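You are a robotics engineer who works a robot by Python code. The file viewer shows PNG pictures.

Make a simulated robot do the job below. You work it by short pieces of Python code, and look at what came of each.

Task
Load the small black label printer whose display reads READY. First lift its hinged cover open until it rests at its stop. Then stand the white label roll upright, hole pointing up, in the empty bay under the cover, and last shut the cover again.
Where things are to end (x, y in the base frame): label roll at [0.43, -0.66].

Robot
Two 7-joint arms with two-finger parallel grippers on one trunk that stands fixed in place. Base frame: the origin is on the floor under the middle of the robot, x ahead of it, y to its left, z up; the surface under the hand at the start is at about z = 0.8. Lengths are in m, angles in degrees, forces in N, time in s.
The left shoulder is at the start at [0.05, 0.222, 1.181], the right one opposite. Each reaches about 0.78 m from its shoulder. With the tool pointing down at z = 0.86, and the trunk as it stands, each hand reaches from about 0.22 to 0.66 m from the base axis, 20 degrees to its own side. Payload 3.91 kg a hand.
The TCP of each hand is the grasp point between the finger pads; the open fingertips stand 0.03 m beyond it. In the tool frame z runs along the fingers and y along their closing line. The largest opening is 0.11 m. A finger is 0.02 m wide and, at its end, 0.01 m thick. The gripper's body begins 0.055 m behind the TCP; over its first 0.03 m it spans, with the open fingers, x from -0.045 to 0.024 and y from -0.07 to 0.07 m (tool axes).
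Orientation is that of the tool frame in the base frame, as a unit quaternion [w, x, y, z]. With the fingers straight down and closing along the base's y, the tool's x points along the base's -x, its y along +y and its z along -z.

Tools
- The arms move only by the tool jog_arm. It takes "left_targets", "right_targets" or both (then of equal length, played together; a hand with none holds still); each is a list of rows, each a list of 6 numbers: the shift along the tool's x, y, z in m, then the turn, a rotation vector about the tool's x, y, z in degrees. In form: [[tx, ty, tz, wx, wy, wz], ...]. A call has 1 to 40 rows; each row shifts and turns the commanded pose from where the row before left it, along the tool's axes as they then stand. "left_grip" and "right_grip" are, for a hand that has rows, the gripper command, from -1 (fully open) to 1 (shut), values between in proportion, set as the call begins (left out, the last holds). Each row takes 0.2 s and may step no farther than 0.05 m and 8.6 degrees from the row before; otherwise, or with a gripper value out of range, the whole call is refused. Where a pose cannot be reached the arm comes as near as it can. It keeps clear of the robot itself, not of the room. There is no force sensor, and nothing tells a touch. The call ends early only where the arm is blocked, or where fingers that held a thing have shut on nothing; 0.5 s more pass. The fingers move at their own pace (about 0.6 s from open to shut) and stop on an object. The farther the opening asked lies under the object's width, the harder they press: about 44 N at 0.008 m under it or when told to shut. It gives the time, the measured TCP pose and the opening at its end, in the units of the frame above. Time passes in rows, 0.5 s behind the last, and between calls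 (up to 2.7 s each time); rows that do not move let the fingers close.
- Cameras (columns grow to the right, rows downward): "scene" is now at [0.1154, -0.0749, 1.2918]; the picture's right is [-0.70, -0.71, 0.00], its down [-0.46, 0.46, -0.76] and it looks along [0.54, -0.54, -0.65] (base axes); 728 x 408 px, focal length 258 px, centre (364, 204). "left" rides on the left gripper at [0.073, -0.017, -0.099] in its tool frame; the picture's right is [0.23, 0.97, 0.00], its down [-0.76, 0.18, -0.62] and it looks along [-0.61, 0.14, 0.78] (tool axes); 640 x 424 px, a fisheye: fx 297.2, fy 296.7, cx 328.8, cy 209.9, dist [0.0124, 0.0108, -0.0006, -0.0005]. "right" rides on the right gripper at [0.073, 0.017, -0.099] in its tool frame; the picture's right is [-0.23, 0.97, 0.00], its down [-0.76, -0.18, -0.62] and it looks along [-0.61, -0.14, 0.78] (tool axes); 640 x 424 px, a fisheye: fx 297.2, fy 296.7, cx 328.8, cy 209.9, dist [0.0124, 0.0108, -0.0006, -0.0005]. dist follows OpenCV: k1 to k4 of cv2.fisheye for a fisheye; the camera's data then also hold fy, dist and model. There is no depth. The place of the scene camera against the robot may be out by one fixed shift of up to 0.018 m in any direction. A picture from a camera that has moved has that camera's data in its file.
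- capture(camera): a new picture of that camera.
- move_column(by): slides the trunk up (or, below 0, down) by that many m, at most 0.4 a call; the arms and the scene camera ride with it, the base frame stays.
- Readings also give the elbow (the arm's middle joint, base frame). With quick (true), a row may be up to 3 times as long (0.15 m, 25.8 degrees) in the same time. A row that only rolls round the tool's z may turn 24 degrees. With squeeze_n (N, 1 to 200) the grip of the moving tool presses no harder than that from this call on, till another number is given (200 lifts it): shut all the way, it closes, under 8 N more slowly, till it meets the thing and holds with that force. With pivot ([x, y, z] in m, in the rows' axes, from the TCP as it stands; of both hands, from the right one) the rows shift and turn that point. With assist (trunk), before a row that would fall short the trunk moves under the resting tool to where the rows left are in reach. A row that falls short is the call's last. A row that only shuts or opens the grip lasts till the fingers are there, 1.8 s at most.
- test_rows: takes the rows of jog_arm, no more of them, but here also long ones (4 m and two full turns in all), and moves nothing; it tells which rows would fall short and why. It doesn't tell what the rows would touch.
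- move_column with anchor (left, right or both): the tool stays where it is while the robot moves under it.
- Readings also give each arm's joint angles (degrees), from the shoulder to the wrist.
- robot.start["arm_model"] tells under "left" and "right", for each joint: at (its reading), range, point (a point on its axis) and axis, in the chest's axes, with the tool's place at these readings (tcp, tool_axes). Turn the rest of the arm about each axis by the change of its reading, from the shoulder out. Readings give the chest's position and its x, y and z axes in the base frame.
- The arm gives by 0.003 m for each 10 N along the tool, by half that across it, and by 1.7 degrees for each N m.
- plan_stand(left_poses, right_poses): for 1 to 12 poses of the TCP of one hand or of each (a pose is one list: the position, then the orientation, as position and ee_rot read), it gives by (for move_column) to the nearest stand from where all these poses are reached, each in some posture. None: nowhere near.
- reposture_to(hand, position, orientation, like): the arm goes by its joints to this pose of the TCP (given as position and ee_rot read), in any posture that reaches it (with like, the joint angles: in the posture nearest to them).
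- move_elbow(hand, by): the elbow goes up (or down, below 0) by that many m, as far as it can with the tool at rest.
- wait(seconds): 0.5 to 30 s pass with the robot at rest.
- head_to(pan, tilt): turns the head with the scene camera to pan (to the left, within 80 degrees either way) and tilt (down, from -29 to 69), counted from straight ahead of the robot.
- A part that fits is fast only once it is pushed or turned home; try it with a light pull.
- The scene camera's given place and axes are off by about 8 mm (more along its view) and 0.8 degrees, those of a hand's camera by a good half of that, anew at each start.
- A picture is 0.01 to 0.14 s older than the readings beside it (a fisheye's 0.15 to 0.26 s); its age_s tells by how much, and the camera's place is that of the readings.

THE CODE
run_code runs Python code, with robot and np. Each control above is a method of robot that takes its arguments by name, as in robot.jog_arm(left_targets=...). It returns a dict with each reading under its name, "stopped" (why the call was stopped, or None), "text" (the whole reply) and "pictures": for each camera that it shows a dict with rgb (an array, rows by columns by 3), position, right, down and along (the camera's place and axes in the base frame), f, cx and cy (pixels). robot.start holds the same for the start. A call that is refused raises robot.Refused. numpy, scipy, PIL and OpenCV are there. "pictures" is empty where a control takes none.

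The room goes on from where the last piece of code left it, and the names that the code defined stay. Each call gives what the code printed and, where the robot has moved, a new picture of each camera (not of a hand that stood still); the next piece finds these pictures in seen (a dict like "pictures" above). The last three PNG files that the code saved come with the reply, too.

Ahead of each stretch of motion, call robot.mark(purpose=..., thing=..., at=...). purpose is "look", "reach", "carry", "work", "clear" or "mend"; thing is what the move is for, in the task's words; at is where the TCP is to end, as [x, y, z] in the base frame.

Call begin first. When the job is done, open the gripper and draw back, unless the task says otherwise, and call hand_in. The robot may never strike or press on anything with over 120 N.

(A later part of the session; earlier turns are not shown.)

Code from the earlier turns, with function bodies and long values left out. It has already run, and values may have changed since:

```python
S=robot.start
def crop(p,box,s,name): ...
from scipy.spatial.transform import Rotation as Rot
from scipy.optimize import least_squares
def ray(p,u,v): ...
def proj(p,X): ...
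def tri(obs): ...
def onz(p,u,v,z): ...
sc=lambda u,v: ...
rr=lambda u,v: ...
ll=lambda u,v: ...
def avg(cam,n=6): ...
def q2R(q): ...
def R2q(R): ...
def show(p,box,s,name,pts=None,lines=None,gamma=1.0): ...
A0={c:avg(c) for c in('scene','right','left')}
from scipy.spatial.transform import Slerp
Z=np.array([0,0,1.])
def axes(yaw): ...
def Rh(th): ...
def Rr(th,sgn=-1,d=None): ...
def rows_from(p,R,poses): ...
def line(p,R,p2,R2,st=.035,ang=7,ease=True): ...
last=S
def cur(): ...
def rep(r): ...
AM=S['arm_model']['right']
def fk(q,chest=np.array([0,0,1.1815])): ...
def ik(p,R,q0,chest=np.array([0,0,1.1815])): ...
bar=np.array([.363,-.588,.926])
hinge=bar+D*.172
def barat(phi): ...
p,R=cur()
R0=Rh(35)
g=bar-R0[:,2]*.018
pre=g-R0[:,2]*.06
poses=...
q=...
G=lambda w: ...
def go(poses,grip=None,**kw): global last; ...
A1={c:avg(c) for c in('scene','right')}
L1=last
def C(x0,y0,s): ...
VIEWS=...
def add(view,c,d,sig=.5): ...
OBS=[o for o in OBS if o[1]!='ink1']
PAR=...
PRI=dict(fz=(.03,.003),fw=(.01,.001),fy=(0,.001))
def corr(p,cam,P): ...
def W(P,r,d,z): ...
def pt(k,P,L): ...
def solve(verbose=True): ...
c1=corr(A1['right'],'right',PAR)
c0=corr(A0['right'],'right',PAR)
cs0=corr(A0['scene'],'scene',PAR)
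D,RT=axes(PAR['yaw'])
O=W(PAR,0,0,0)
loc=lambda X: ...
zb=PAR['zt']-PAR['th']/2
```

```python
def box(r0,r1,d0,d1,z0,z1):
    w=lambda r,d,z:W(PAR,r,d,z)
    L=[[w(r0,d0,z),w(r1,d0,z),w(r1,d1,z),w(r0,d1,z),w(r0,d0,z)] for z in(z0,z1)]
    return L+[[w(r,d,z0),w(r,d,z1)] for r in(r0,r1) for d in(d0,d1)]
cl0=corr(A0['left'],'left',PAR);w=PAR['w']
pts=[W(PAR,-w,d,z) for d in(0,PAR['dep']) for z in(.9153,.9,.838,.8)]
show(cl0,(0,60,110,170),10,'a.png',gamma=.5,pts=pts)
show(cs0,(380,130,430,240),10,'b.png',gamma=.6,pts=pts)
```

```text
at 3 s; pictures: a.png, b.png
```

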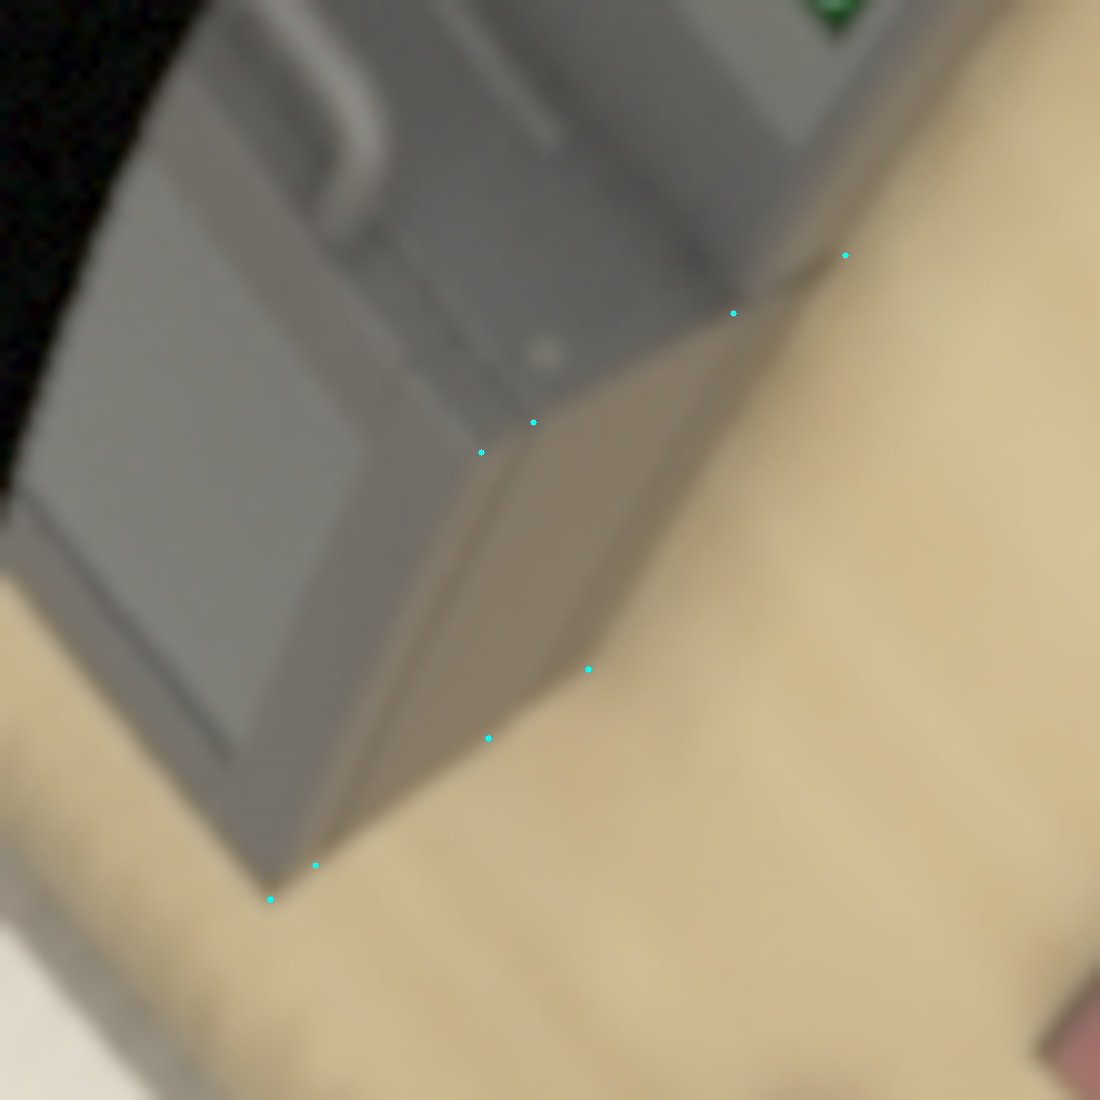

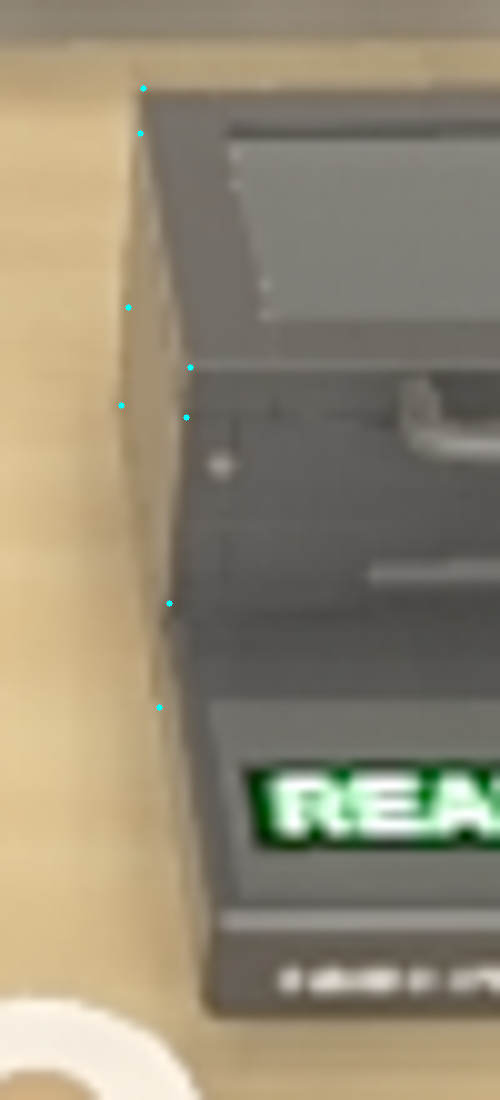

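```python
bar=W(PAR,0,-.0278,.908);hinge=W(PAR,0,.158,.904)
R0=Rh(35);OFF=.017;g=bar-R0[:,2]*OFF
robot.mark(purpose='reach',thing='handle of the printer cover',at=g.tolist())
go(line(*cur(),g,R0,st=.02))
go([cur()],grip=1,squeeze_n=10)
A2={c:avg(c) for c in('scene','right')};L2=last
c2=corr(A2['right'],'right',PAR)
show(c2,(100,0,560,330),3,'a.png',gamma=.6,pts=[bar+RT*t for t in(-.03,0,.03)],lines=box(-w,w,0,PAR['dep'],PAR['zt']-PAR['th'],PAR['zt']))
```

```text
{'stopped': None, 'time': 4.9, 'right_position': [0.3624, -0.5854, 0.9202], 'right_ee_rot': [0.174, -0.335, 0.821, -0.428], 'right_width': 0.0398, 'right_joint angles': [28.4, 100.7, -69.0, 112.7, 7.3, -48.6, 26.2], 'right_elbow': [0.0404, -0.5181, 1.2157], 'chest position': [-0.0005, 0.0006, 1.1811]}
err mm [ 1.8 -0.   2.4] deg [-0.04 -0.24 -0.1 ]
{'stopped': None, 'time': 7.2, 'right_position': [0.3624, -0.5871, 0.9193], 'right_ee_rot': [0.175, -0.338, 0.818, -0.432], 'right_width': 0.0096, 'right_joint angles': [28.4, 100.6, -69.0, 112.5, 6.6, -48.8, 26.3], 'right_elbow': [0.04, -0.5186, 1.2153], 'chest position': [-0.0004, 0.0007, 1.1811]}
err mm [ 0.  -1.7 -0.9] deg [-0.5   0.15  0.43]
at 7 s; pictures: scene, right, a.png
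```

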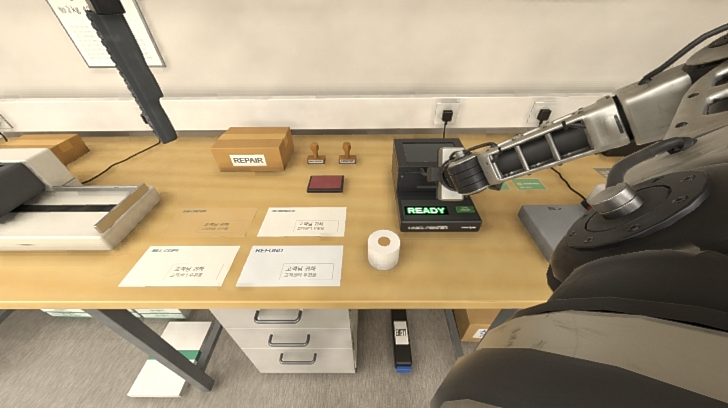

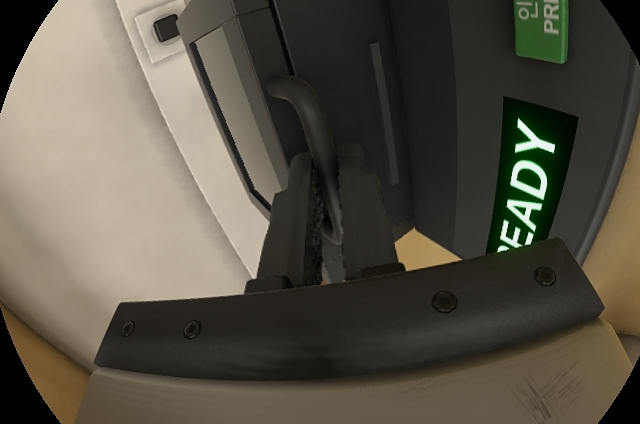

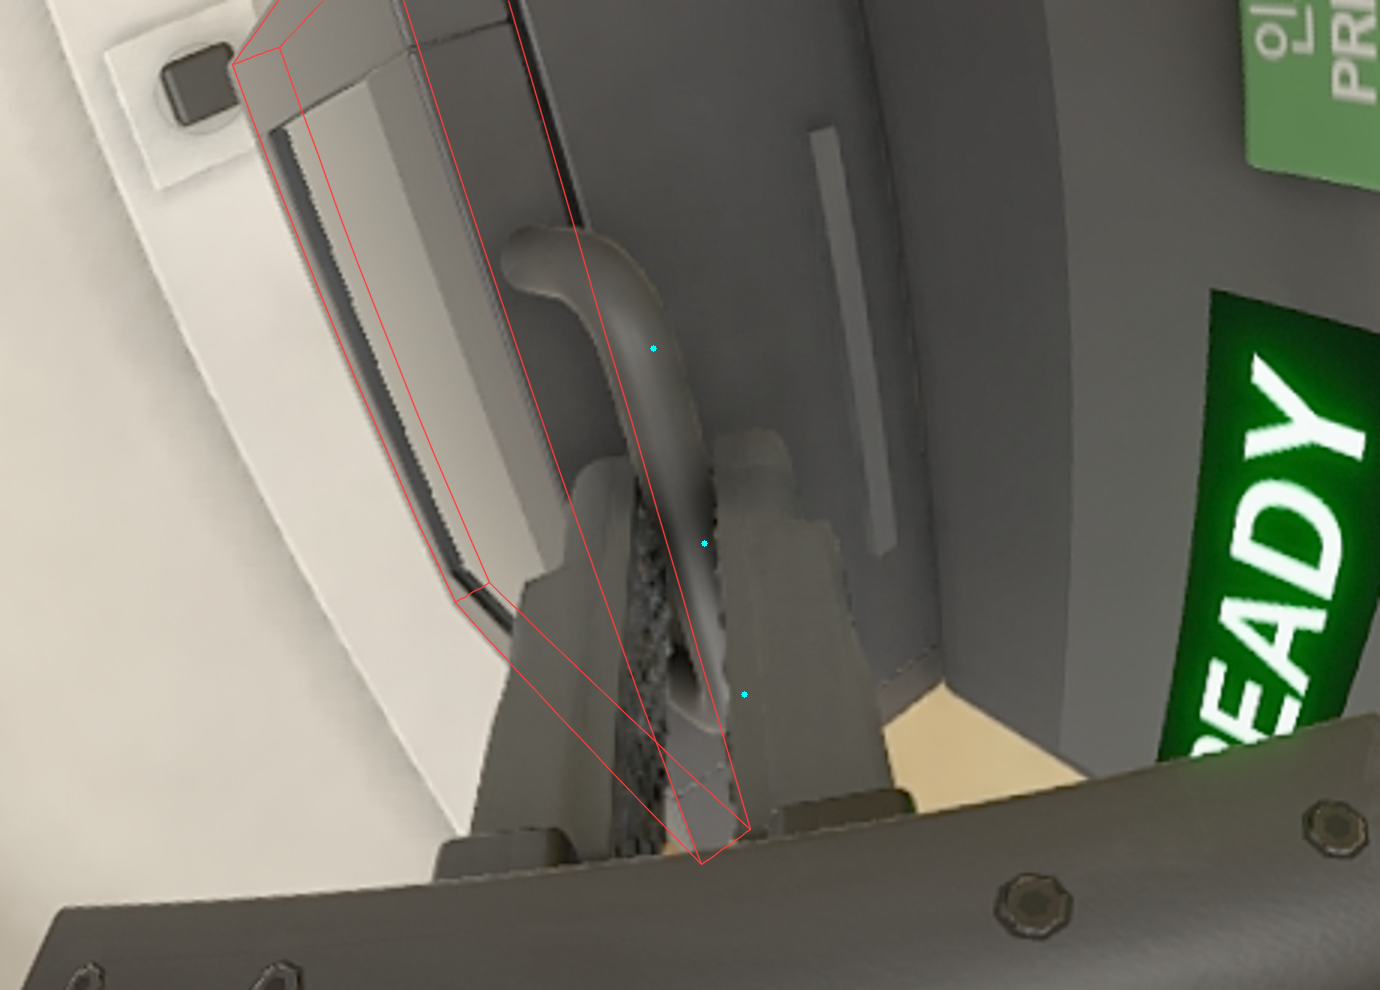

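```python
CMD=(g+np.array([.0018,-.0005,.001]),R0)
def go(poses,grip=None,**kw):
    global last,CMD
    a=dict(right_targets=rows_from(*CMD,poses),**kw)
    if grip is not None:a['right_grip']=grip
    last=robot.jog_arm(**a);rep(last);p,R=cur();CMD=poses[-1]
    print('err mm',((p-poses[-1][0])*1000).round(1),'deg',np.degrees(Rot.from_matrix(R.T@poses[-1][1]).as_rotvec()).round(2))
    if last['stopped']: print(last['text']);CMD=(p,R)
    return last
bar=CMD[0]+R0[:,2]*OFF
def arc(phis,ths): return [(barat(f)-Rh(t)[:,2]*OFF,Rh(t)) for f,t in zip(phis,ths)]
for f,t in((100,45),(105,45),(105,40),(110,40),(110,35),(115,30)):
    ph=np.linspace(0,f,12)[1:]
    print(f,t,robot.test_rows(right_targets=rows_from(*CMD,arc(ph,np.interp(ph,[0,50,f],[35,45,t]))))['text'])
ph=np.array([2,6,11,16,21,26,31,36,41,46,51,55.])
poses=arc(ph,np.interp(ph,[0,55],[35,45]))
robot.mark(purpose='work',thing='hinged cover of the label printer',at=arc([105],[42])[0][0].tolist())
go(poses)
A3={c:avg(c) for c in('scene','right')};L3=last
def coverlines(phi):
    Rm=Rot.from_rotvec(-RT*np.radians(phi))
    L=box(-w,w,0,PAR['dep'],PAR['zt']-PAR['th'],PAR['zt'])+[[bar-RT*.03,bar+RT*.03]]
    return [hinge+Rm.apply(np.array(l)-hinge) for l in L]
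c3=corr(A3['right'],'right',PAR)
show(c3,(100,0,640,330),3,'a.png',gamma=.6,lines=coverlines(55)+box(-w,w,0,PAR['dep'],.9,.9))
show(corr(A3['scene'],'scene',PAR),(370,80,500,240),7,'b.png',gamma=.6,lines=coverlines(55)+box(-w,w,0,PAR['dep'],.9,.9))
```

```text
100 45 every row is in reach
105 45 every row is in reach
105 40 every row is in reach
110 40 every row is in reach
110 35 every row is in reach
115 30 every row is in reach
{'stopped': None, 'time': 10.1, 'right_position': [0.4215, -0.6449, 1.0696], 'right_ee_rot': [0.144, -0.351, 0.856, -0.353], 'right_width': 0.0096, 'right_joint angles': [24.9, 102.5, -32.3, 93.9, 64.0, -52.7, -32.4], 'right_elbow': [0.0424, -0.5146, 1.2372], 'chest position': [0.0004, 0.0007, 1.1823]}
err mm [-0.2  1.2 -0.2] deg [ 0.21 -0.09  0.01]
at 10 s; pictures: scene, right, a.png, b.png
```

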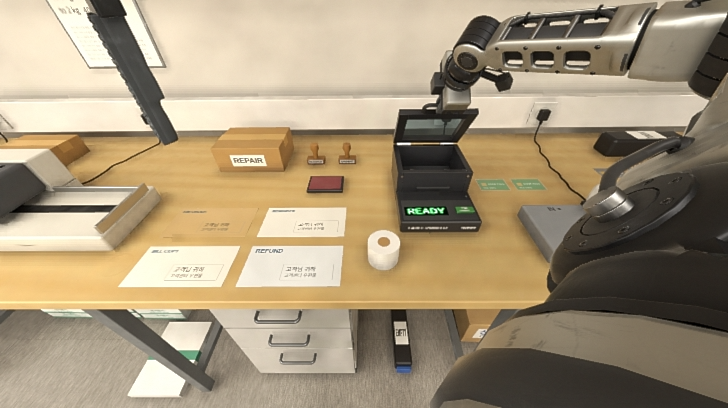

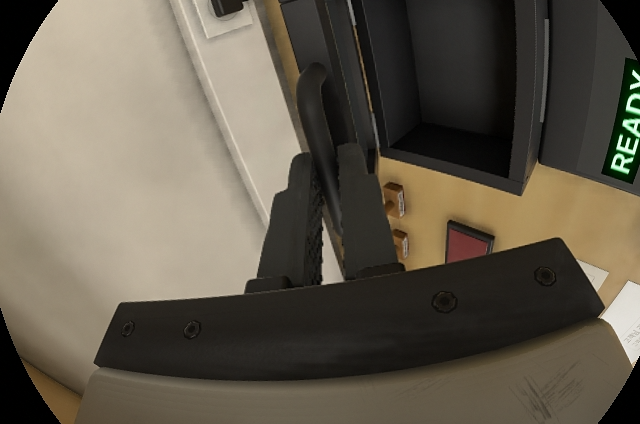

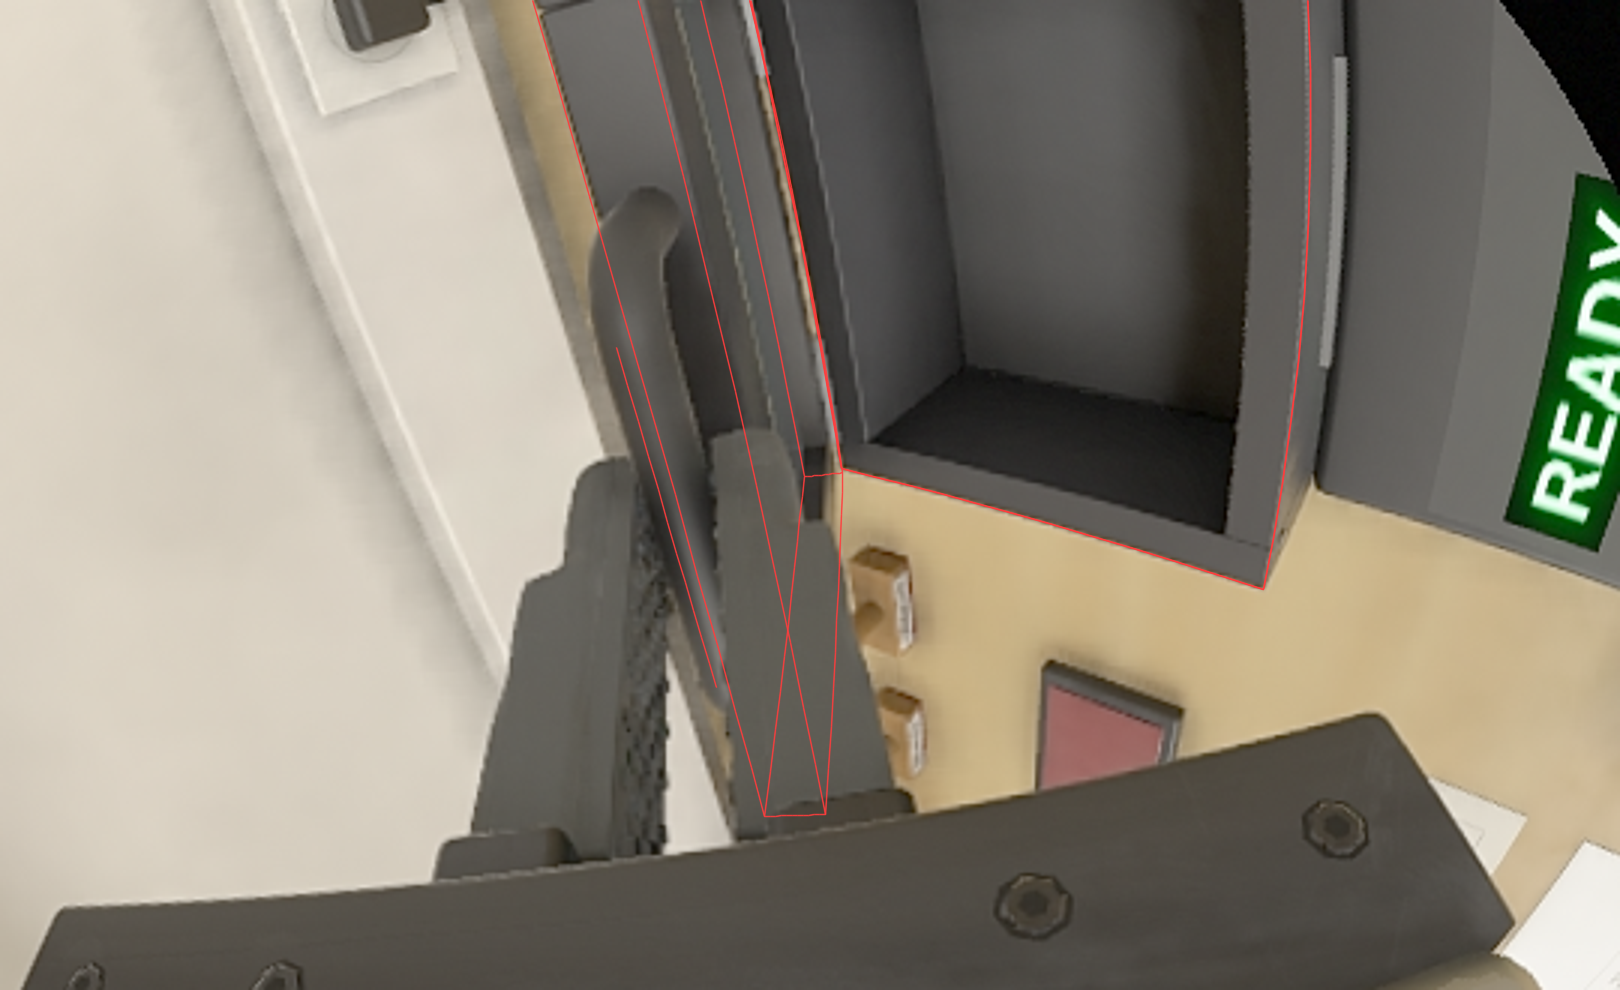

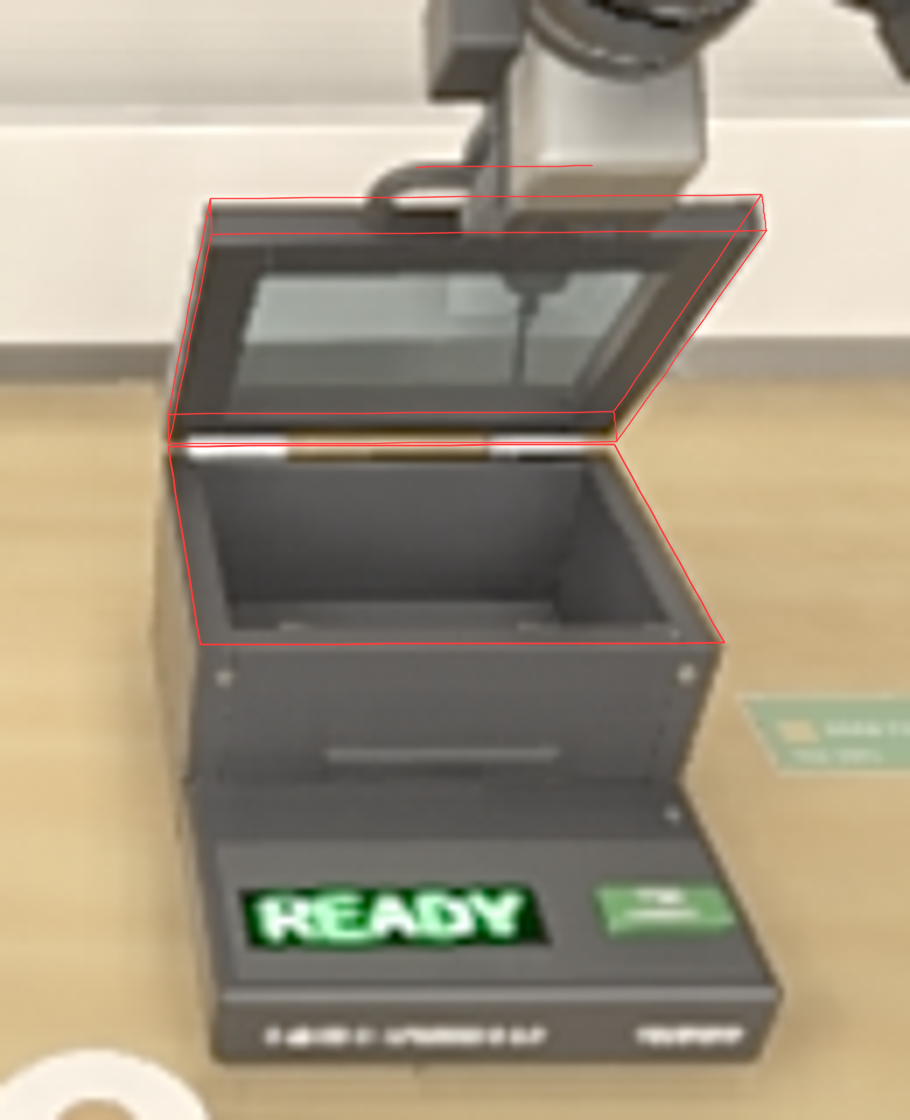

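```python
show(c3,(260,0,420,180),7,'a.png',gamma=.5)
show(c2,(220,0,380,180),7,'b.png',gamma=.5)
show(A3['scene'],(385,95,490,200),11,'c.png',gamma=.6)
```

```text
at 10 s; pictures: a.png, b.png, c.png
```

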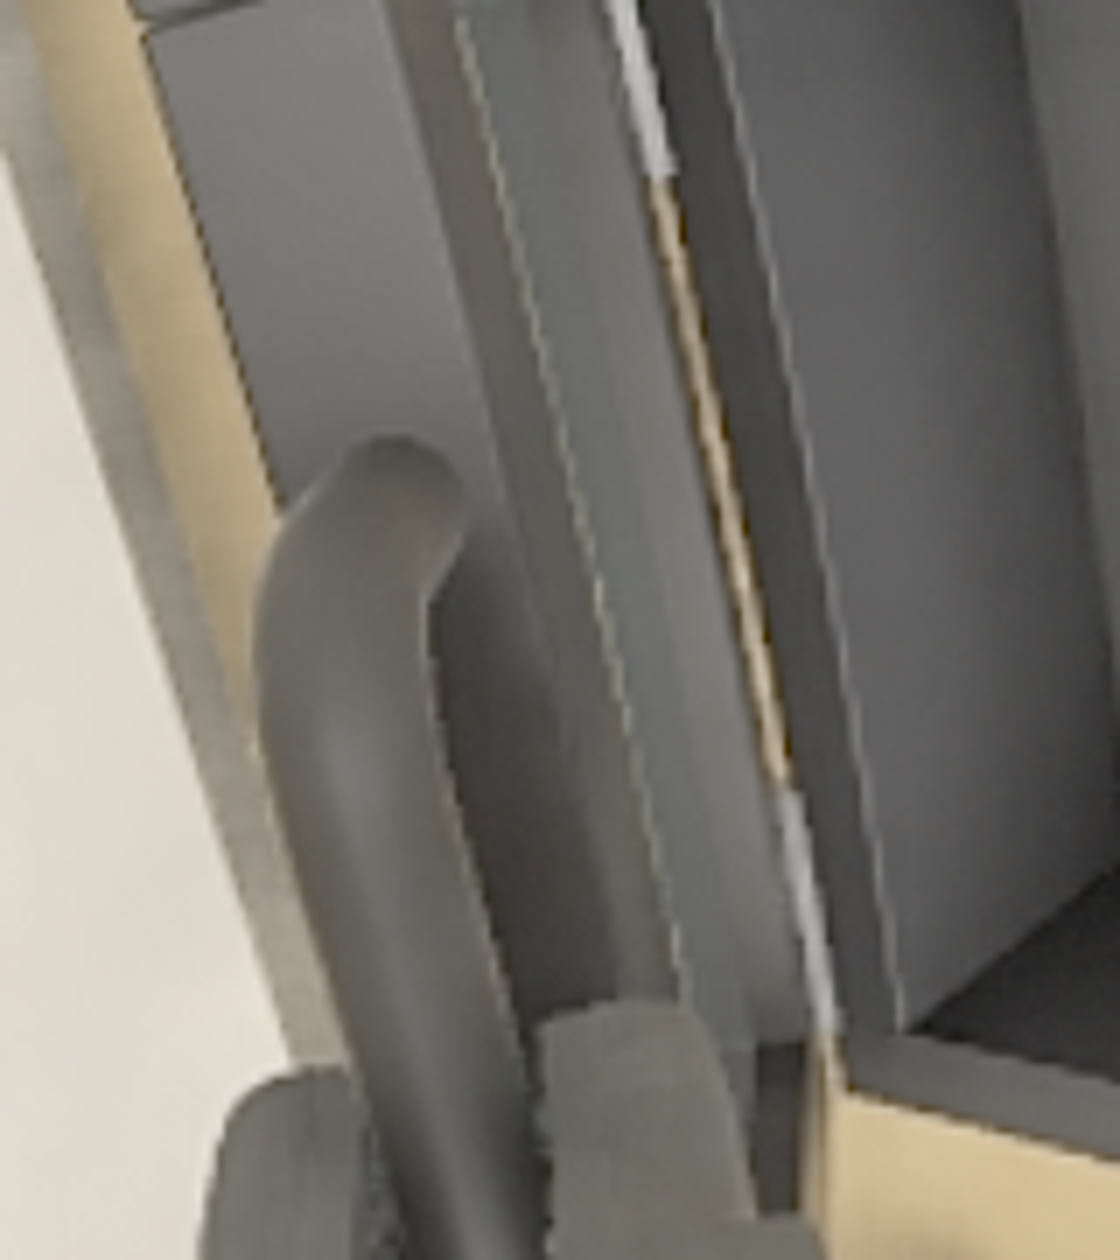

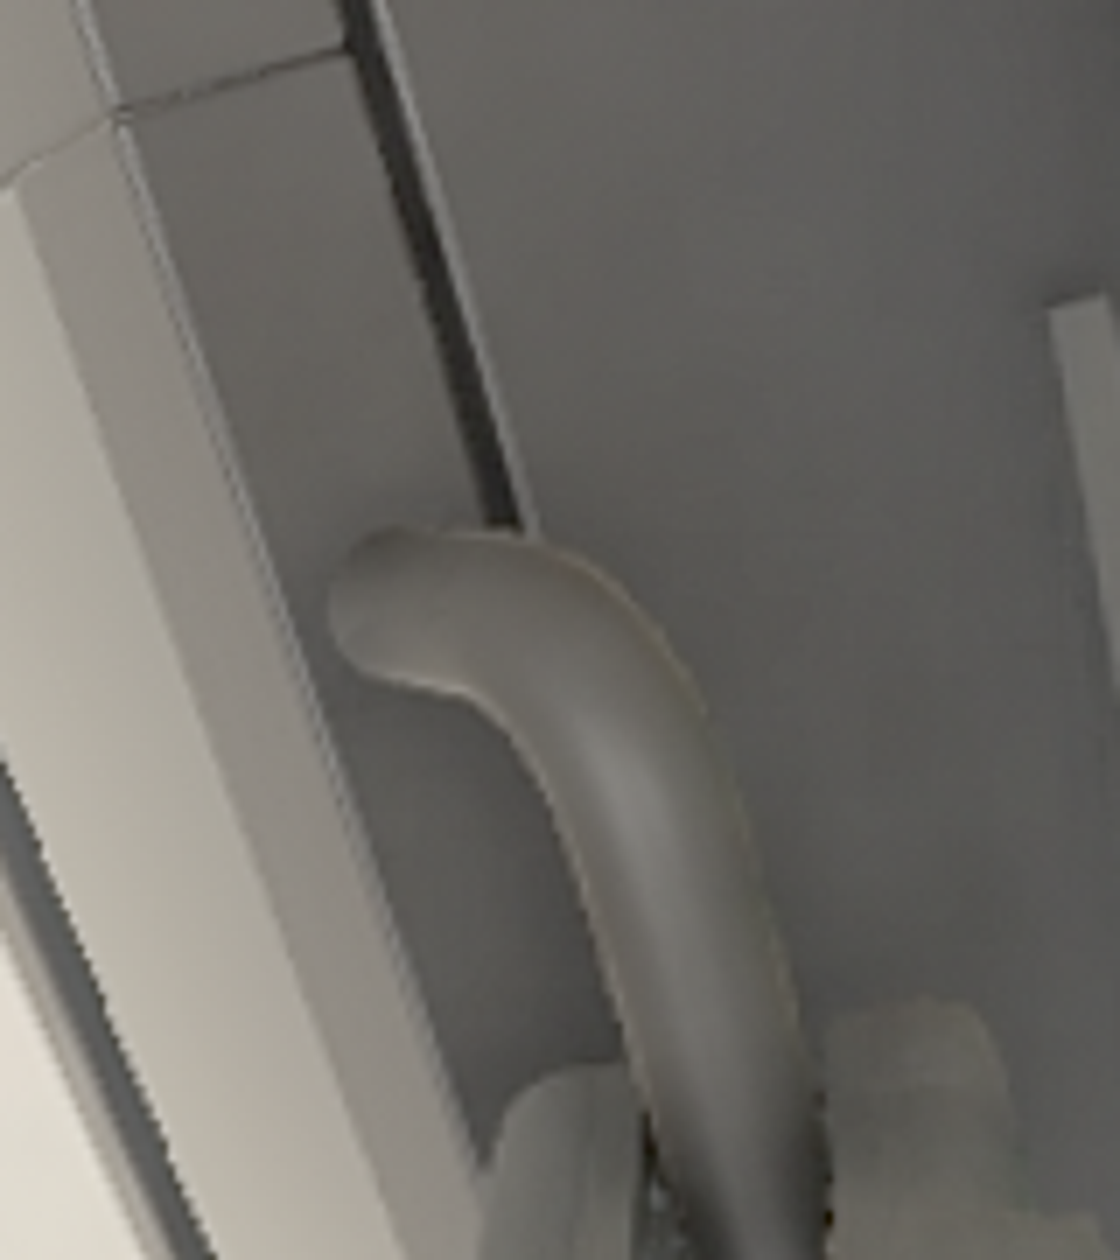

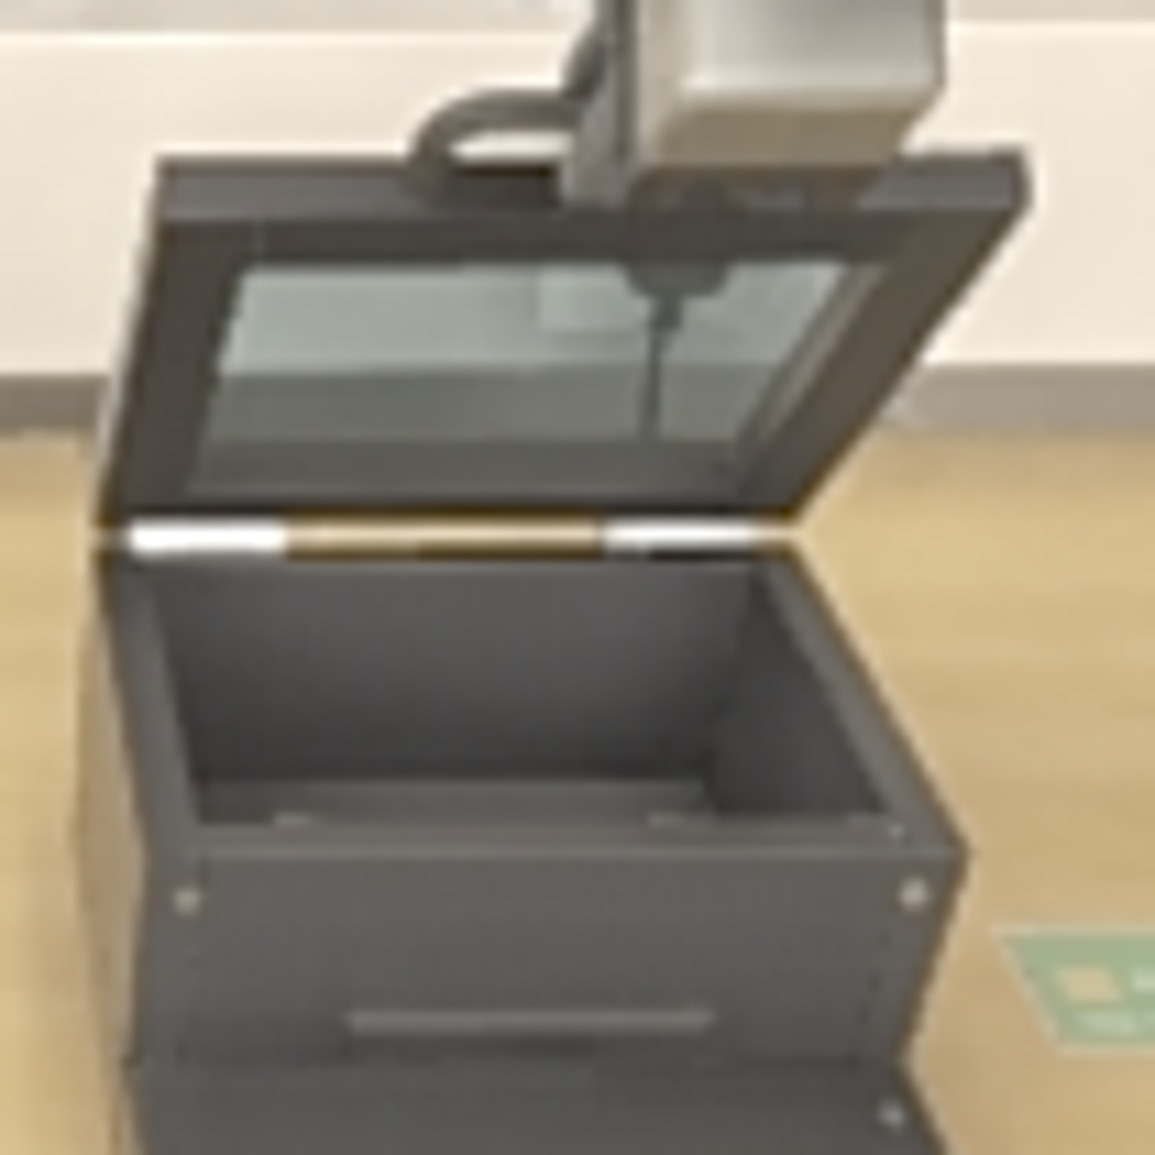

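```python
VIEWS.update(r2=('right',A2['right'],L2),r3=('right',A3['right'],L3),s3=('scene',A3['scene'],L3));VIEWS.pop('s1',None)
add('r1',C(100,0,3),dict(mRt=(540,38),mRb=(598,23),mLt=(697,582),oFL=(760,615)))
add('r2',C(220,0,7),dict(mRt=(118,117),mRb=(347,48),hR=(393,603)))
add('r2',C(100,0,3),dict(dTR=(1211,288),wBR=(268,133),cBR=(229,66),wFR=(368,77),wBL=(453,573)),.8)
add('r3',C(100,0,3),dict(oFL=(1264,589),iFL=(1222,533),gBL=(965,365),dTL=(1505,519),dBL=(1597,552),dTR=(1576,173)))
add('r3',C(260,0,7),dict(mRt=(140,32),hR=(403,503),oBL=(848,1092),iBL=(905,1031),kR=(660,178),kL=(785,792),vBL=(755,1043)))
add('s3',C(385,95,11),dict(cFL=(158,158),cFLb=(158,218),cFR=(1024,150),cFRb=(1030,207),cBLb=(97,524),cBRb=(797,520),oBL=(97,548),oBR=(795,543),oFL=(148,853),oFR=(968,850),sL=(186,898),sR=(913,892),kL=(287,538),kR=(605,533),gBR=(705,778)))
add('s3',C(370,80,7),dict(dTL=(240,889),dBL=(249,946),dTR=(531,888),dBR=(554,945)))
def newview(v,phi=None):
    for i in range(6): PAR[v+'_'+str(i)]=0.;PRI[v+'_'+str(i)]=(0,.001 if i<3 else .2)
    if phi is not None: PAR['phi'+v[1:]]=phi
for v in('r0','r1','s3'):newview(v)
newview('r2',.3);newview('r3',54)
PAR.update(hd=.16,hz=.9,zr=.899,wall=.014,zf=.82,kw=.045,odep=.155)
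pt0=pt
def cov(P,X,phi):
    h=W(P,0,P['hd'],P['hz']);return h+Rot.from_rotvec(-axes(P['yaw'])[1]*np.radians(phi)).apply(X-h)
def pt(k,P,L,v):
    s=1 if 'R' in k else -1
    if k[0]=='o':return W(P,s*P['w'],P['odep'] if k[1]=='B' else 0,P['zr'])
    if k[0] in'ig':return W(P,s*(P['w']-P['wall']),P['odep']-P['wall'] if k[1]=='B' else P['wall'],P['zr'] if k[0]=='i' else P['zf'])
    if k[0]=='k':return W(P,s*P['kw'],P['hd'],P['hz'])
    if k[0]=='m':X=W(P,s*P['wi'],0,P['zt']-(P['th'] if k[-1]=='b' else 0))
    elif k[0]=='v':X=W(P,s*P['wi'],P['wb'] if k[1]=='B' else P['wf'],P['zt']-P['th'])
    else:X=pt0(k,P,L)
    return cov(P,X,P.get('phi'+v[1:],0)) if k[0] in 'mvcwh' else X
def vcam(v,P):
    c,p,L=VIEWS[v];q=corr(p,c,P)
    return corr(q,v+'_',P) if v+'_0' in P else q
def solve():
    keys=list(PAR)
    def f(x):
        P=dict(zip(keys,x));cs={v:vcam(v,P) for v in VIEWS};cf={v:corr(p,c,P) for v,(c,p,L) in VIEWS.items()}
        r=[(proj((cf if k[0]=='f' else cs)[v],pt(k,P,VIEWS[v][2],v))[0]-uv)/s for v,k,uv,s in OBS]
        return np.r_[np.ravel(r),[(P[k]-m)/s for k,(m,s) in PRI.items()]]
    s=least_squares(f,[PAR[k] for k in keys],x_scale='jac',max_nfev=8)
    sd=np.sqrt(np.diag(np.linalg.pinv(s.jac.T@s.jac)))
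    print(', '.join(f'{k}={v:.4f}±{e:.4f}' for k,v,e in zip(keys,s.x,sd) if '_' not in k))
    print([(o[0],o[1],(r*o[3]).round(1).tolist()) for o,r in zip(OBS,s.fun[:2*len(OBS)].reshape(-1,2)) if np.linalg.norm(r)>2])
    PAR.update(zip(keys,s.x))
solve()
D,RT=axes(PAR['yaw']);O=W(PAR,0,0,0)
# bar centre in the tool frame (it lies at tool y=0)
def bar_tool(A,L,uvs):
    c=corr(A['right'],'right',PAR);p=np.array(L['right_position']);R=q2R(L['right_ee_rot']);an=[]
    for uv in uvs:
        o,d=ray(c,*uv);o=R.T@(o-p);d=R.T@d;an.append(np.arctan2(d[1],d[2]))
    m=np.mean(an);dist=-o[1]/np.sin(m);print('z at y=0',o[2]+dist*np.cos(m),'diam',dist*abs(an[0]-an[1]),'z if diam .01',o[2]+.005/np.sin(abs(an[0]-an[1])/2)*np.cos(m))
bar_tool(A2,L2,[C(220,0,7)(603,960),C(220,0,7)(772,910)])
bar_tool(A3,L3,[C(260,0,7)(313,950),C(260,0,7)(480,905)])
for v,L in(('r2',L2),('r3',L3)):
    X=cov(PAR,W(PAR,0,-.0278,PAR['zt']-PAR['th']/2),PAR['phi'+v[1]]);print(q2R(L['right_ee_rot']).T@(X-L['right_position']))
```

```text
x=0.3885±0.0014, y=-0.6144±0.0011, yaw=-45.3422±0.1852, w=0.0984±0.0004, dep=0.1582±0.0012, zt=0.9183±0.0014, th=0.0149±0.0002, hw=0.0399±0.0003, wi=0.0748±0.0003, wf=0.0244±0.0005, wb=0.1350±0.0009, zd=0.8414±0.0016, dl=-0.0857±0.0005, dr=0.0231±0.0003, df=-0.1022±0.0005, db=-0.0691±0.0005, sw=0.0884±0.0005, sz=0.8878±0.0015, rx=0.3503±0.0016, ry=-0.3702±0.0013, rz=0.8564±0.0026, zk=0.8029±0.0028, e1x=0.5393±0.0023, e1y=-0.4271±0.0016, e2x=0.4626±0.0020, e2y=-0.3497±0.0014, e3x=0.4414±0.0019, e3y=-0.3278±0.0014, fz=0.0287±0.0018, fw=0.0091±0.0003, fy=0.0007±0.0005, scene0=0.0074±0.0028, scene1=0.0065±0.0027, scene2=0.0080±0.0027, scene3=-0.0905±0.2165, scene4=-0.5075±0.2196, scene5=0.5291±0.1717, right0=-0.0007±0.0005, right1=0.0001±0.0011, right2=0.0074±0.0015, right3=-0.1002±0.1550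, right4=0.1632±0.1550, right5=0.3483±0.1368, left0=0.0033±0.0023, left1=0.0004±0.0024, left2=-0.0012±0.0024, left3=0.1700±0.2316, left4=0.2456±0.2064, left5=-0.1690±0.2006, phi2=-0.1720±0.2010, phi3=51.4100±0.2641, hd=0.1638±0.0010, hz=0.8958±0.0016, zr=0.8999±0.0015, wall=0.0150±0.0003, zf=0.8288±0.0020, kw=0.0470±0.0004, odep=0.1585±0.0009
[('r1', 'wFR', [-0.9, -1.1]), ('l0', 'cFL', [-1.1, 1.1]), ('r3', 'hR', [-1.0, -0.0]), ('r3', 'vBL', [1.5, -0.4]), ('s3', 'cBRb', [-0.3, -1.0]), ('s3', 'kL', [-1.0, 0.7])]
z at y=0 0.024670990655737093 diam 0.010804369111315028 z if diam .01 0.015918393786345825
z at y=0 0.026610326915165114 diam 0.010826085197712275 z if diam .01 0.01742793314745833
[0.00063    0.00182383 0.01327343]
[0.00204495 0.00237497 0.01822508]
at 10 s; pictures: none, as the robot has not moved
```

```python
hinge=W(PAR,0,.1635,.8968);OFF=.018
b52=CMD[0]+CMD[1][:,2]*OFF
bar=hinge+Rot.from_rotvec(RT*np.radians(51.8)).apply(b52-hinge)
print(loc(bar),np.linalg.norm(bar-hinge))
for f,t in((100,45),(105,42),(105,38),(110,38),(110,33),(115,30),(120,25)):
    ph=np.linspace(52,f,8)[1:]
    print(f,t,robot.test_rows(right_targets=rows_from(*CMD,arc(ph,np.interp(ph,[52,92,f],[45,43,t]))))['text'][:150])
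ph=np.array([54,58,63,68,73,78,83,88,92.])
go(arc(ph,np.interp(ph,[52,92],[45,43])),squeeze_n=6)
def coverlines(phi):
    L=box(-w,w,0,PAR['dep'],PAR['zt']-PAR['th'],PAR['zt'])+[[W(PAR,r,-.0278,PAR['zt']-PAR['th']/2) for r in(-.03,.03)]]
    return [cov(PAR,np.array(l),phi) for l in L]
def look(phi):
    A={c:avg(c) for c in('scene','right')};rim=box(-w,w,0,PAR['odep'],PAR['zr'],PAR['zr'])
    show(corr(A['right'],'right',PAR),(200,0,640,330),3,'a.png',gamma=.6,lines=coverlines(phi)+rim)
    show(corr(A['scene'],'scene',PAR),(370,50,500,240),6,'b.png',gamma=.6,lines=coverlines(phi)+rim)
    return A,last
A4,L4=look(92)
```

```text
[-0.0014 -0.0273  0.9135] 0.19151037087814346
100 45 every row is in reach
105 42 right hand would fall short: row 7 (row 7: the arm is stretched; short by 0.008 m and 0.0 degrees; no clear posture reaches the last pose from here; w
105 38 every row is in reach
110 38 right hand would fall short: row 7 (row 7: the arm is stretched; short by 0.016 m and 1.0 degrees; no clear posture reaches the last pose from here; w
110 33 every row is in reach
115 30 right hand would fall short: row 7 (row 7: the arm is stretched; short by 0.018 m and 3.0 degrees; no clear posture reaches the last pose from here; w
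120 25 right hand would fall short: row 7 (row 7: the arm is stretched; short by 0.03 m and 6.0 degrees; no clear posture reaches the last pose from here; wi
{'stopped': None, 'time': 12.2, 'right_position': [0.5111, -0.735, 1.099], 'right_ee_rot': [0.152, -0.346, 0.851, -0.365], 'right_width': 0.0094, 'right_joint angles': [64.5, 62.4, -22.1, 46.5, 37.0, -66.1, -75.2], 'right_elbow': [0.1915, -0.4819, 1.1373], 'chest position': [0.0008, 0.0006, 1.1822]}
err mm [-0.4  2.  -0.2] deg [ 0.43  0.05 -0.43]
at 12 s; pictures: scene, right, a.png, b.png
```

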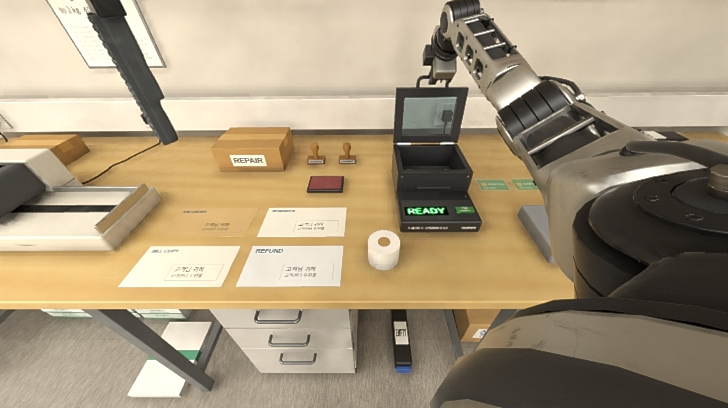

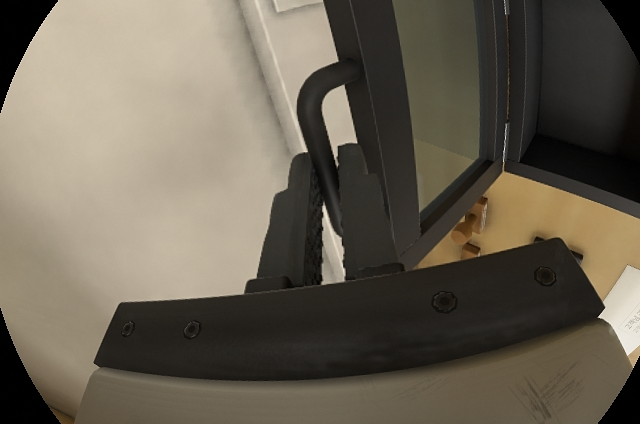

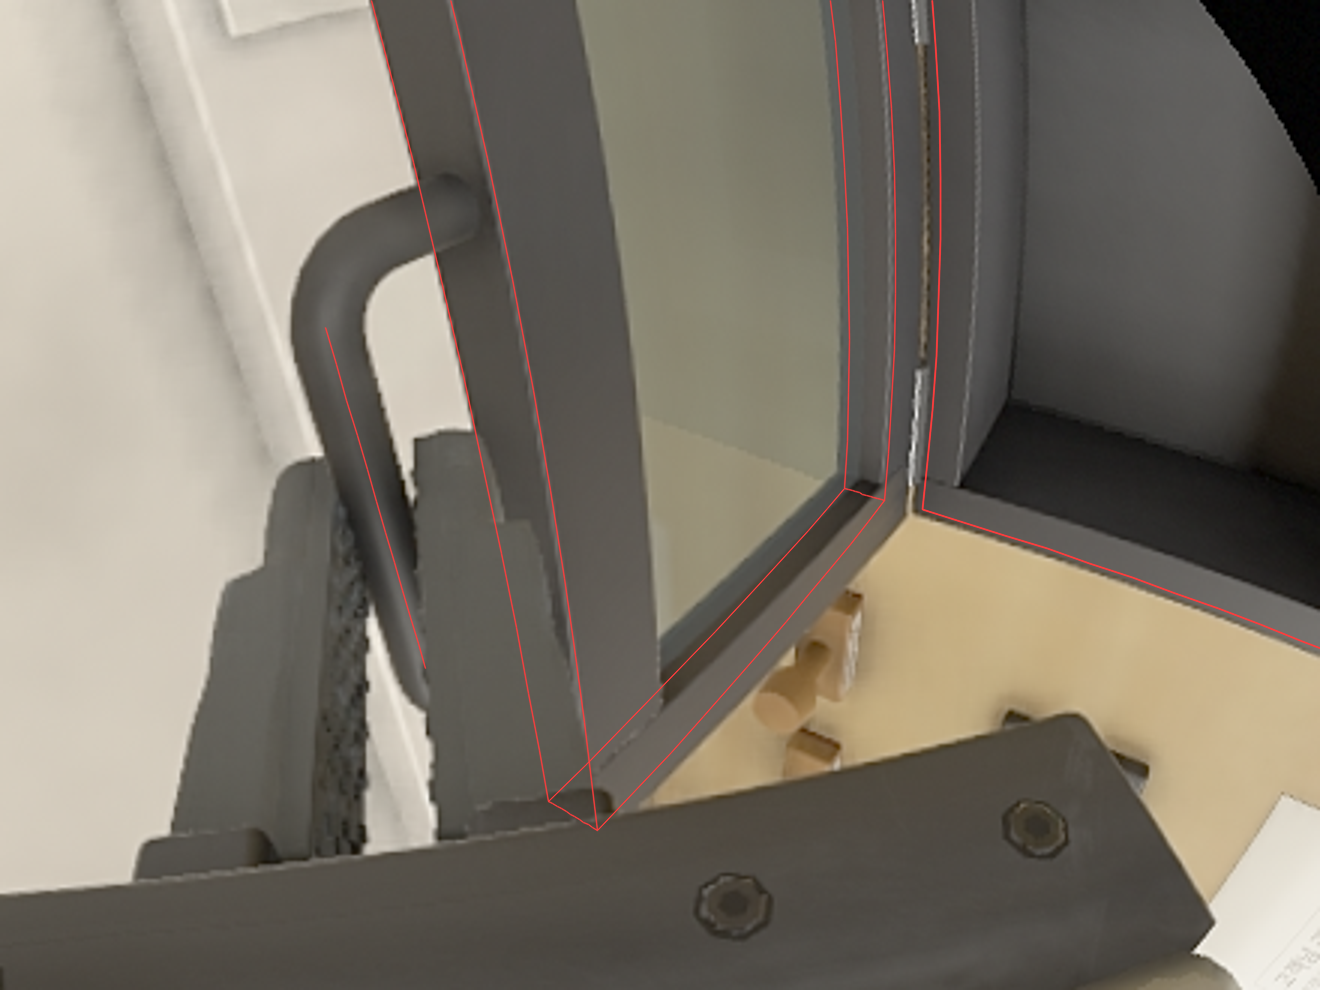

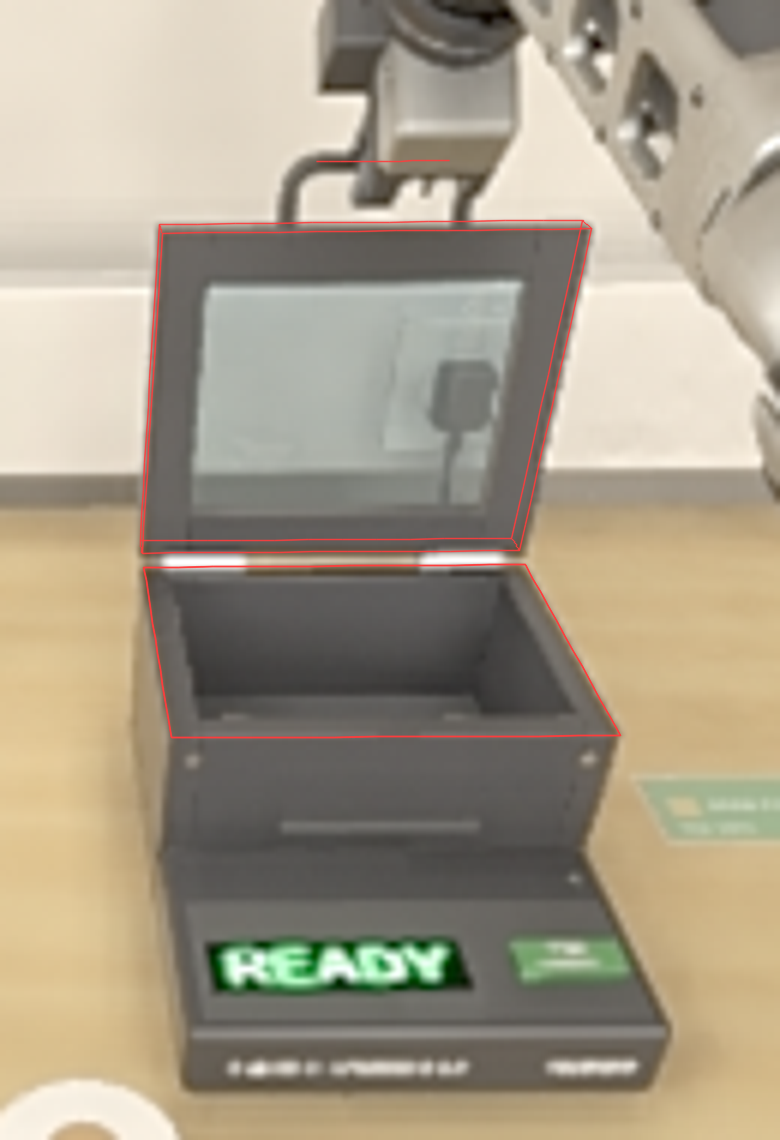

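```python
ph=np.array([94,97,99.5,101.5])
go(arc(ph,np.interp(ph,[92,101.5],[43,39])))
A5,L5=look(101.5)
```

```text
{'stopped': None, 'time': 13.4, 'right_position': [0.5318, -0.7552, 1.0924], 'right_ee_rot': [0.163, -0.34, 0.837, -0.397], 'right_width': 0.0099, 'right_joint angles': [72.2, 57.3, -23.9, 32.4, 33.2, -55.4, -81.2], 'right_elbow': [0.2139, -0.4672, 1.1496], 'chest position': [0.0007, 0.002, 1.1825]}
err mm [-1.   3.3  0.6] deg [ 0.18 -0.18 -0.36]
at 13 s; pictures: scene, right, a.png, b.png
```

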